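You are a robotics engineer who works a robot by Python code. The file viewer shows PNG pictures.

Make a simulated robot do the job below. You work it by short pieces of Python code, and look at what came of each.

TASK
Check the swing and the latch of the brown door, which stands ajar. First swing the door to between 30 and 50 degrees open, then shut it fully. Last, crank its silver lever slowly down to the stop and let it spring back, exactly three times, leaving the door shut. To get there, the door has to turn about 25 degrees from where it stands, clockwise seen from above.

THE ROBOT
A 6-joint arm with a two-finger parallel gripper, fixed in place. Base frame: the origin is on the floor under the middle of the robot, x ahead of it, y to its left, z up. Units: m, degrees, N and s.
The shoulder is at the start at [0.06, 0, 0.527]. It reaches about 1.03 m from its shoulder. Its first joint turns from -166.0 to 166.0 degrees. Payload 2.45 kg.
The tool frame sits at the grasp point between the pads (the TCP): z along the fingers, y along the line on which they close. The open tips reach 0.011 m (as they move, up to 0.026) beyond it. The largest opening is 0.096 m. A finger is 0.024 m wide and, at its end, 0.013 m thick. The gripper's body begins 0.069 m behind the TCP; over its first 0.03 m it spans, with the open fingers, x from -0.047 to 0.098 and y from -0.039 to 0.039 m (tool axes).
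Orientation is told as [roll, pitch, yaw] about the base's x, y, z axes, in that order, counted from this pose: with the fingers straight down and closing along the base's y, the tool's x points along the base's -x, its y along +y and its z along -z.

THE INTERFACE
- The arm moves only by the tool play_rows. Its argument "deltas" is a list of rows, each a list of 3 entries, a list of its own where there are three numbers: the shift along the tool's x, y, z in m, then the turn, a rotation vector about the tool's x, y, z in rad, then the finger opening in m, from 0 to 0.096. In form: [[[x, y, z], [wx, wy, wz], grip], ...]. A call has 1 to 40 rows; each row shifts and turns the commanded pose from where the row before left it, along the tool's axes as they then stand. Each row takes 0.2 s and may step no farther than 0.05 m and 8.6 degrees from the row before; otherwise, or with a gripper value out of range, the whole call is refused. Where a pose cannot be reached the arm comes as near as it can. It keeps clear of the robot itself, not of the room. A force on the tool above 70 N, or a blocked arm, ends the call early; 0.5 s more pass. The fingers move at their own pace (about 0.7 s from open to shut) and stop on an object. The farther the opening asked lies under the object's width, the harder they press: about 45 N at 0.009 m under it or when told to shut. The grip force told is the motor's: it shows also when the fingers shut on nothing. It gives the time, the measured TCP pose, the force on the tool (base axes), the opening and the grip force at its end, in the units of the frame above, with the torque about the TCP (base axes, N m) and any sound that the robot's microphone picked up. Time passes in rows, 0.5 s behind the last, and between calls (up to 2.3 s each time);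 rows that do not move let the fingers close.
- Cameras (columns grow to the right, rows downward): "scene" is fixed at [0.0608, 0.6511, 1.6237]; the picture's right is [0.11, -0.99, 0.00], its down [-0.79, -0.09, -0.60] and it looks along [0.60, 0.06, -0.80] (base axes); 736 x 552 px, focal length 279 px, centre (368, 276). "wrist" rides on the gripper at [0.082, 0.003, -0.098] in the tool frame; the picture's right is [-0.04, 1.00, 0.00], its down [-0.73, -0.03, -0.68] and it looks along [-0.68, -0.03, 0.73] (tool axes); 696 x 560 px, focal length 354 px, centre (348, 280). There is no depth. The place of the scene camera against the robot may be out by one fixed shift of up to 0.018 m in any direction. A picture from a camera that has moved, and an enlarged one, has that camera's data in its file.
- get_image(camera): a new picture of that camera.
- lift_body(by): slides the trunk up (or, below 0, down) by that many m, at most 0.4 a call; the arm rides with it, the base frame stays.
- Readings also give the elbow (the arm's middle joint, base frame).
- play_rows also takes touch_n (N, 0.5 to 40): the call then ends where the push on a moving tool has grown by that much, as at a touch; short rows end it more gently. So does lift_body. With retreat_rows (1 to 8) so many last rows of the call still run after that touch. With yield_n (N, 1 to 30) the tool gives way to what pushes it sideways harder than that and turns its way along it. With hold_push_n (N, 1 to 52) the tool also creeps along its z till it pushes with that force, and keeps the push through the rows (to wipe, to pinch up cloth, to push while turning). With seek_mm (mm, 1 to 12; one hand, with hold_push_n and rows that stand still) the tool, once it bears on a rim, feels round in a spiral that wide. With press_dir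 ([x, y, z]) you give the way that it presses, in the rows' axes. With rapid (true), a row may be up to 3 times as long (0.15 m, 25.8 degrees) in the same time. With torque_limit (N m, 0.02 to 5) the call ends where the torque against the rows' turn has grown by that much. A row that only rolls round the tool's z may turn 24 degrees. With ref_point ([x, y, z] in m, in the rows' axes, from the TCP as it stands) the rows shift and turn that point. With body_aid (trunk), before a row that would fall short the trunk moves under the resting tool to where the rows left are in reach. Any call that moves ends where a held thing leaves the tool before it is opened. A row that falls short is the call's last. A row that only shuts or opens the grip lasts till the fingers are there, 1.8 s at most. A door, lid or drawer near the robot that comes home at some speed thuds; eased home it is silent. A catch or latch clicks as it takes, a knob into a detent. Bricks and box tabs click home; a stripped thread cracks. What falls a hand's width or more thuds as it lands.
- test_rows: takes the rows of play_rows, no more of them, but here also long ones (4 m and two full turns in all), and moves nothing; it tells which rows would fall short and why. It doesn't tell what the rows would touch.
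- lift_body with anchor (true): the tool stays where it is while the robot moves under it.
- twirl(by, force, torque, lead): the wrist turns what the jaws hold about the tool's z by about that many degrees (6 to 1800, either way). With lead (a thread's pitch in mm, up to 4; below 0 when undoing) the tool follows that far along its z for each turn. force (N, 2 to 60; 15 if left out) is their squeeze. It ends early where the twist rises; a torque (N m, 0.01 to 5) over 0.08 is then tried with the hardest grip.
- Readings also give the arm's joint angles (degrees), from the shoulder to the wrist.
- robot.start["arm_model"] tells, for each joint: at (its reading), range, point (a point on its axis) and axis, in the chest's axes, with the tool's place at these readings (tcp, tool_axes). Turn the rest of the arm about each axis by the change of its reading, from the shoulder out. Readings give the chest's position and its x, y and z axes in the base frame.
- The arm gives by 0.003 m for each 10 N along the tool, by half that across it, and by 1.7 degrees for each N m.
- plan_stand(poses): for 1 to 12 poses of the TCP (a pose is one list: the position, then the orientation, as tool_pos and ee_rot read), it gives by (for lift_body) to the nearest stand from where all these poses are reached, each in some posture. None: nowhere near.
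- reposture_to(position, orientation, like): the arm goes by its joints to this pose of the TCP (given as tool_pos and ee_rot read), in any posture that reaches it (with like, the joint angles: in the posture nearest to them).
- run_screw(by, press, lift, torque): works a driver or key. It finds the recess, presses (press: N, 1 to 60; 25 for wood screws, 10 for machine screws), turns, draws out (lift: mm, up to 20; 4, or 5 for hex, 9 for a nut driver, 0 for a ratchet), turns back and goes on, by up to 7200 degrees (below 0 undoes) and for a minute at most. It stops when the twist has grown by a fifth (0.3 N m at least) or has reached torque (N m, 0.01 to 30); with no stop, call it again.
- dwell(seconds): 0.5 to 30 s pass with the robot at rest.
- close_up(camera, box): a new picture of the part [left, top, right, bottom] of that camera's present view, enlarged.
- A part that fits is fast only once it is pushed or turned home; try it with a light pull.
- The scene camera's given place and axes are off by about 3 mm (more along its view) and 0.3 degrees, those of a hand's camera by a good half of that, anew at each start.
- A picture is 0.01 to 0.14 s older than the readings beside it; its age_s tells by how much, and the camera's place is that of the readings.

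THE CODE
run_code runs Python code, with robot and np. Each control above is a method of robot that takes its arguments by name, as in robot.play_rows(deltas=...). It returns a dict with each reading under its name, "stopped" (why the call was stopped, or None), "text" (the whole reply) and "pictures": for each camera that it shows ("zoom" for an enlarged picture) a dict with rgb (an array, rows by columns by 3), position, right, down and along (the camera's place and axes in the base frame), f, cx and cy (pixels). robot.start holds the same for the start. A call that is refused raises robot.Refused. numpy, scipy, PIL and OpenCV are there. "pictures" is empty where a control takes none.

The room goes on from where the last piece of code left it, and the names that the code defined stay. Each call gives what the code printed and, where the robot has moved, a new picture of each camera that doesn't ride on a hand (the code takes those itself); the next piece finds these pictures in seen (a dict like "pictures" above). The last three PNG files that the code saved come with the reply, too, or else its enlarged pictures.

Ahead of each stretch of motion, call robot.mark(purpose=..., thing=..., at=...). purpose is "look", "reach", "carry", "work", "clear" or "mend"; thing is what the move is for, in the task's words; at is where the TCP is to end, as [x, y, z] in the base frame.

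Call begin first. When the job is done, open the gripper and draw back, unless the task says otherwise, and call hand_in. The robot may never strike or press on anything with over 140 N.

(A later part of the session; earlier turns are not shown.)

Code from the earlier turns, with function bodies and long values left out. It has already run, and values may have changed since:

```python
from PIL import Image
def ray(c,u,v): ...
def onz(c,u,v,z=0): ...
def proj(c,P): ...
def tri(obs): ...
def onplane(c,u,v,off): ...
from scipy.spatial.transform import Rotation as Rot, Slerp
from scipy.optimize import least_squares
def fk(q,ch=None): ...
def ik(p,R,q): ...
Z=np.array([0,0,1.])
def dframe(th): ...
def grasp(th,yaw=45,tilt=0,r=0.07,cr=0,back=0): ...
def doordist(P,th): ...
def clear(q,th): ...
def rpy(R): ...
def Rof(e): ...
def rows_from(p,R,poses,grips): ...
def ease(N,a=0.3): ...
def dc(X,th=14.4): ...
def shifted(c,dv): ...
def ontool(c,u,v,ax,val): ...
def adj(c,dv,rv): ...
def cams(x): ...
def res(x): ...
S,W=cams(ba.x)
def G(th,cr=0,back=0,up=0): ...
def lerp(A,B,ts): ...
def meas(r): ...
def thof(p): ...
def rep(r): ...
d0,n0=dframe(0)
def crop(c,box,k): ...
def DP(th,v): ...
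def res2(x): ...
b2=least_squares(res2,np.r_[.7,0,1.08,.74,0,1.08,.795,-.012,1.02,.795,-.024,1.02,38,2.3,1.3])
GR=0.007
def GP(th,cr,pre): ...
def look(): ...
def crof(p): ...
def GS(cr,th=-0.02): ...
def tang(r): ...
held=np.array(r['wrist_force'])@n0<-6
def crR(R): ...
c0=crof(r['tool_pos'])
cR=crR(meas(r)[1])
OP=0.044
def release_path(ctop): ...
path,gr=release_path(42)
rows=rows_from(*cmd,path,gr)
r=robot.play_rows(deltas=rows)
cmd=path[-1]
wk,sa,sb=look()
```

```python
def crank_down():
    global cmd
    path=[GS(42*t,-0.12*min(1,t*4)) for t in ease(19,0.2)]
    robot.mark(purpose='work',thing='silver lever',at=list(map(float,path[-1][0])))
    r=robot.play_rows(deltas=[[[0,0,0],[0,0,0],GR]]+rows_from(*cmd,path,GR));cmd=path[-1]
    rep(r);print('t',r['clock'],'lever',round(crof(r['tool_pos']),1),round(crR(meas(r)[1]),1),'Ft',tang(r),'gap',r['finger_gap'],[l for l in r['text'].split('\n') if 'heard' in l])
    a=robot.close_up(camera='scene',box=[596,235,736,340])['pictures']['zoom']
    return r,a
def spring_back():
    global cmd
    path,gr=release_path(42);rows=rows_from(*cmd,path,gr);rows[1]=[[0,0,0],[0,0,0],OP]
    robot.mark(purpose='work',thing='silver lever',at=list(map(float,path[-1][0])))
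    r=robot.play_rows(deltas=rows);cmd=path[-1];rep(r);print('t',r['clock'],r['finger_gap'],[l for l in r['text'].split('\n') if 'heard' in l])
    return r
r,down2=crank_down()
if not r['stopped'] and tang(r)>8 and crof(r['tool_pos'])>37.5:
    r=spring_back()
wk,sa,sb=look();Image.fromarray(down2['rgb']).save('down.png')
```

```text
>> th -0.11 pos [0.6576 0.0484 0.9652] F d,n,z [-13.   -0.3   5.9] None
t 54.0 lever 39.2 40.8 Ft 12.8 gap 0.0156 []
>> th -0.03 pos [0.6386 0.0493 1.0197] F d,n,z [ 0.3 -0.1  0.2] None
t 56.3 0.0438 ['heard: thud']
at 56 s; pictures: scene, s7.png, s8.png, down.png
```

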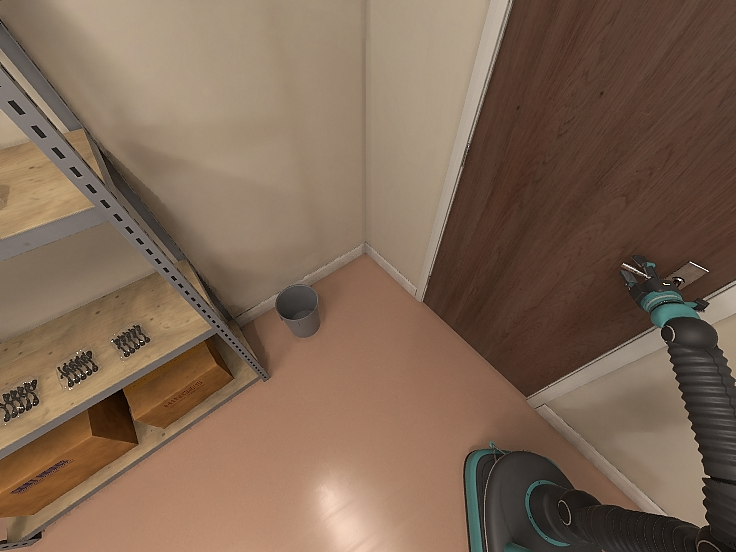

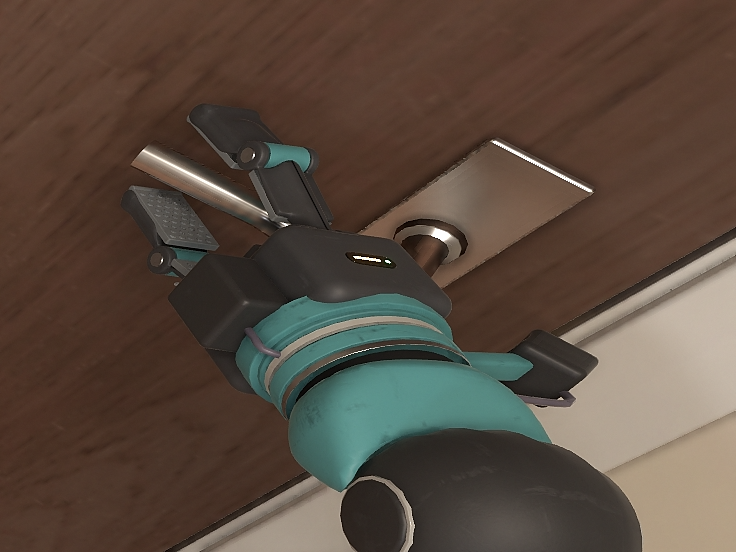

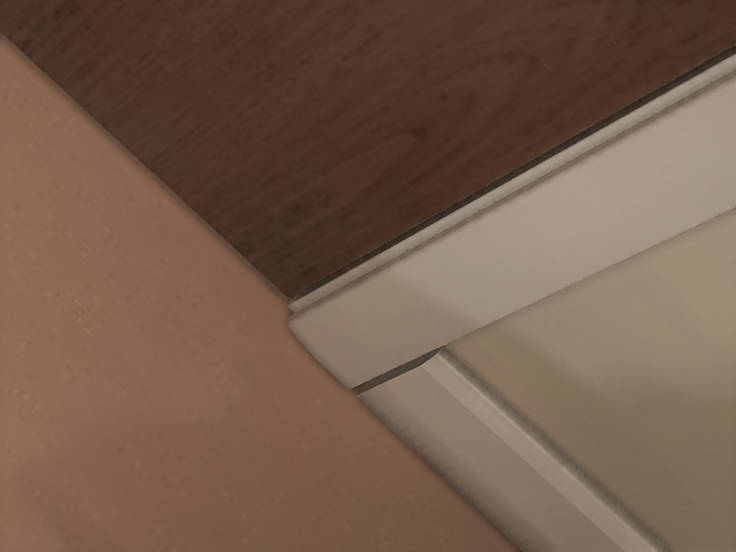

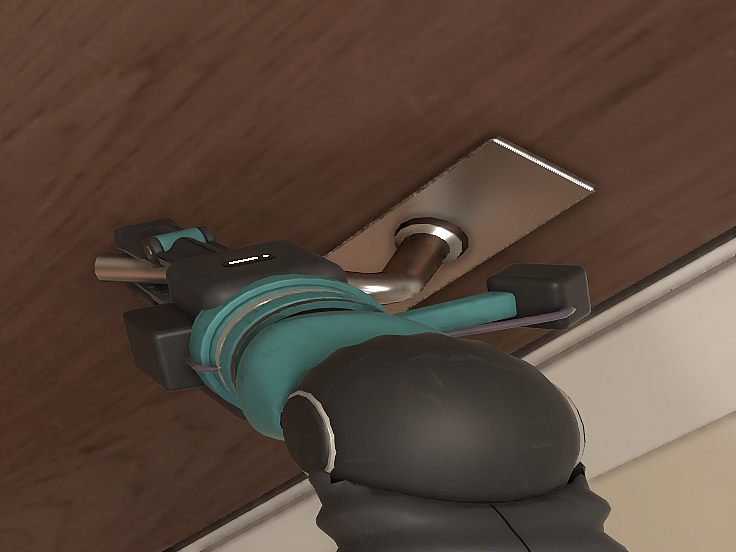

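```python
r,down3=crank_down()
if not r['stopped'] and tang(r)>8 and crof(r['tool_pos'])>37.5:
    r=spring_back()
wk,sa,sb=look();Image.fromarray(down3['rgb']).save('down.png')
```

```text
>> th -0.04 pos [0.6571 0.0491 0.9653] F d,n,z [-16.3  -2.9   7.8] None
t 61.2 lever 39.0 40.6 Ft 16.3 gap 0.0154 []
>> th -0.12 pos [0.6358 0.0482 1.02  ] F d,n,z [ 0.4  0.1 -0.6] None
t 63.6 0.0439 ['heard: thud']
at 64 s; pictures: scene, s7.png, s8.png, down.png
```

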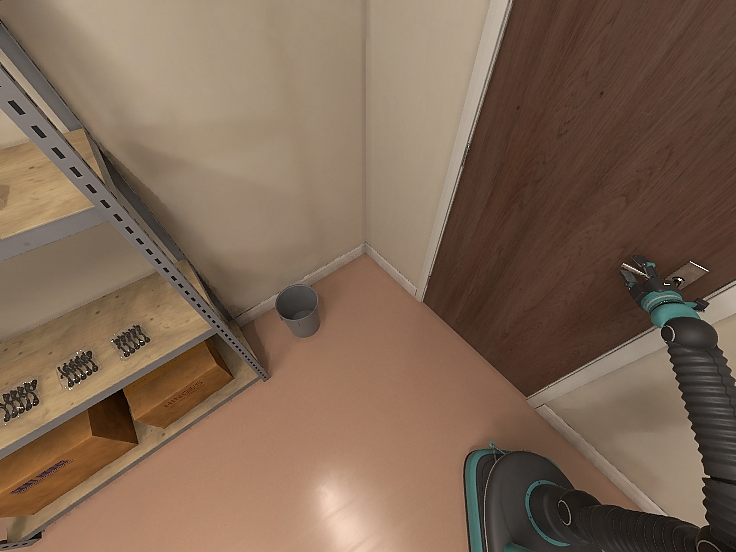

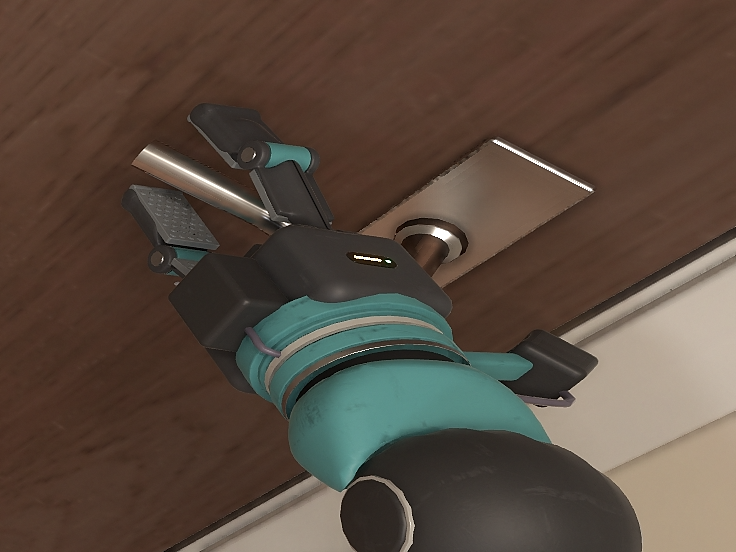

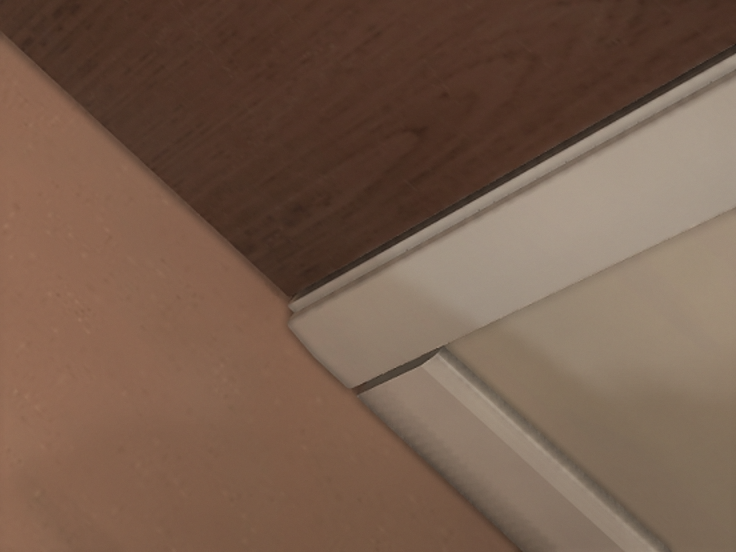

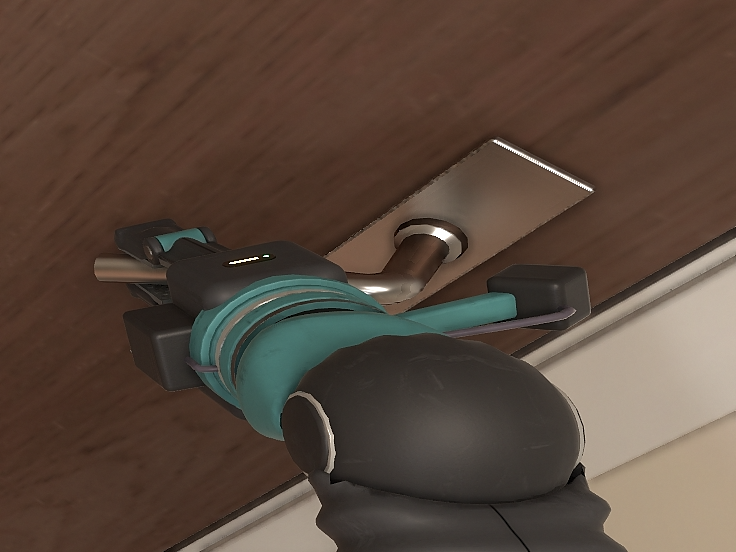

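```python
end=(cmd[0]-cmd[1][:,2]*0.09+n0*0.07,cmd[1])
path=lerp(cmd,end,ease(9))
rows=rows_from(*cmd,path,0.096)
t=robot.test_rows(deltas=rows)['text'];print(t);assert 'every row' in t
robot.mark(purpose='clear',thing='silver lever',at=list(map(float,end[0])))
r=robot.play_rows(deltas=rows);cmd=end;print(r['text'])
wk,sa,sb=look()
f=lambda x:np.r_[proj(S(sa),DP(x[0],b2.x[0:3]))-(493,140),proj(S(sa),DP(x[0],b2.x[3:6]))-(593,190)]
print('door angle',least_squares(f,[0.5]).x)
```

```text
every row is in reach
clock: 65.8
tool_pos: [0.4672, 0.032, 1.0384]
ee_rot: [-78.7, 0.8, 84.6]
wrist_force: [-0.7, 0.4, 0.8]
moment: [-0.01, 0.0, 0.0]
finger_gap: 0.0959
grasp_force: 0.0
joint angles: [-15.4, -26.8, 0.0, 97.2, -35.6, 37.2, -56.8]
elbow: [-0.0865, -0.0402, 0.9172]
joints allow a turn about the tool's z of: [230.0, -110.0]
trunk travel left (down, up): [-0.062, 0.088]
chest position: [0.0002, 0.0002, 0.5269]
chest axes: [[1.0, 0.0, 0.0], [0.0, 1.0, -0.0001], [0.0, 0.0001, 1.0]]
door angle [0.0346]
at 66 s; pictures: scene, w6.png, s7.png, s8.png
```

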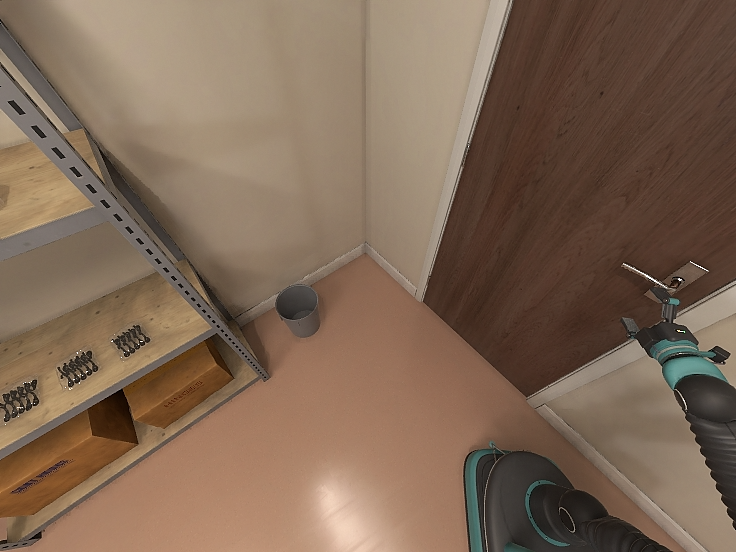

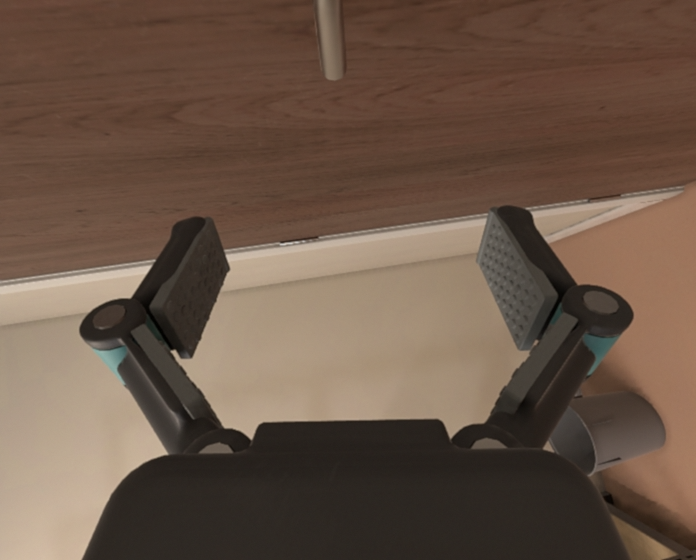

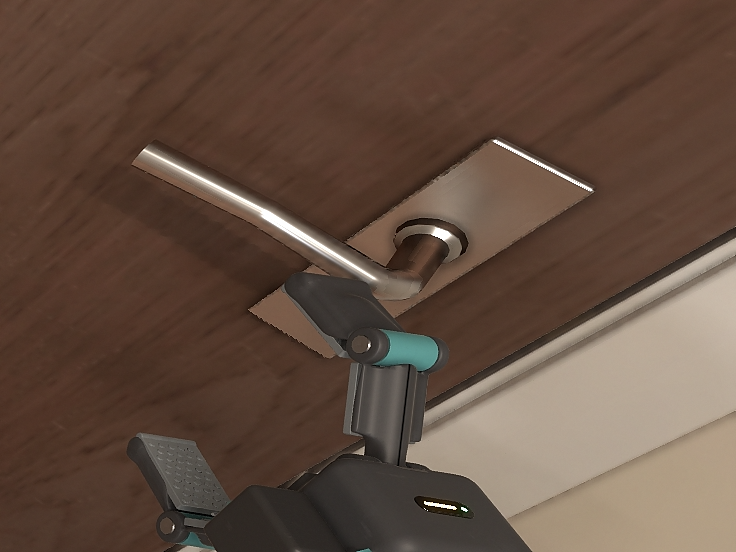

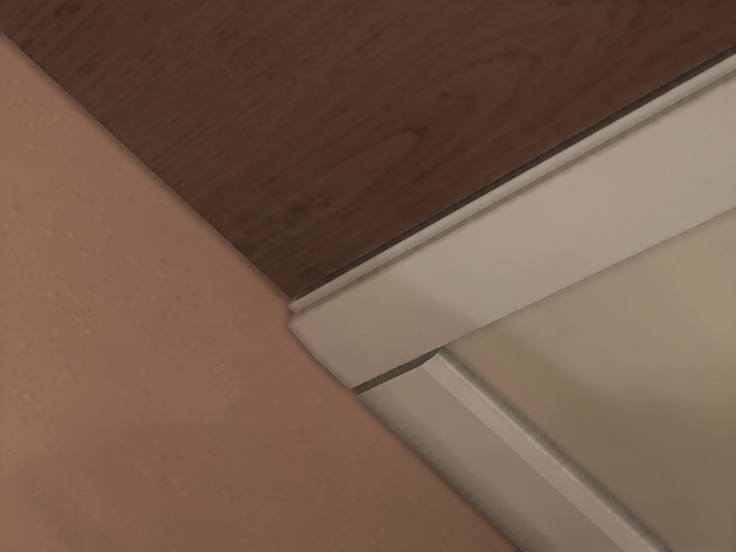

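Request:
hand_in()

```text
Handed in.
```

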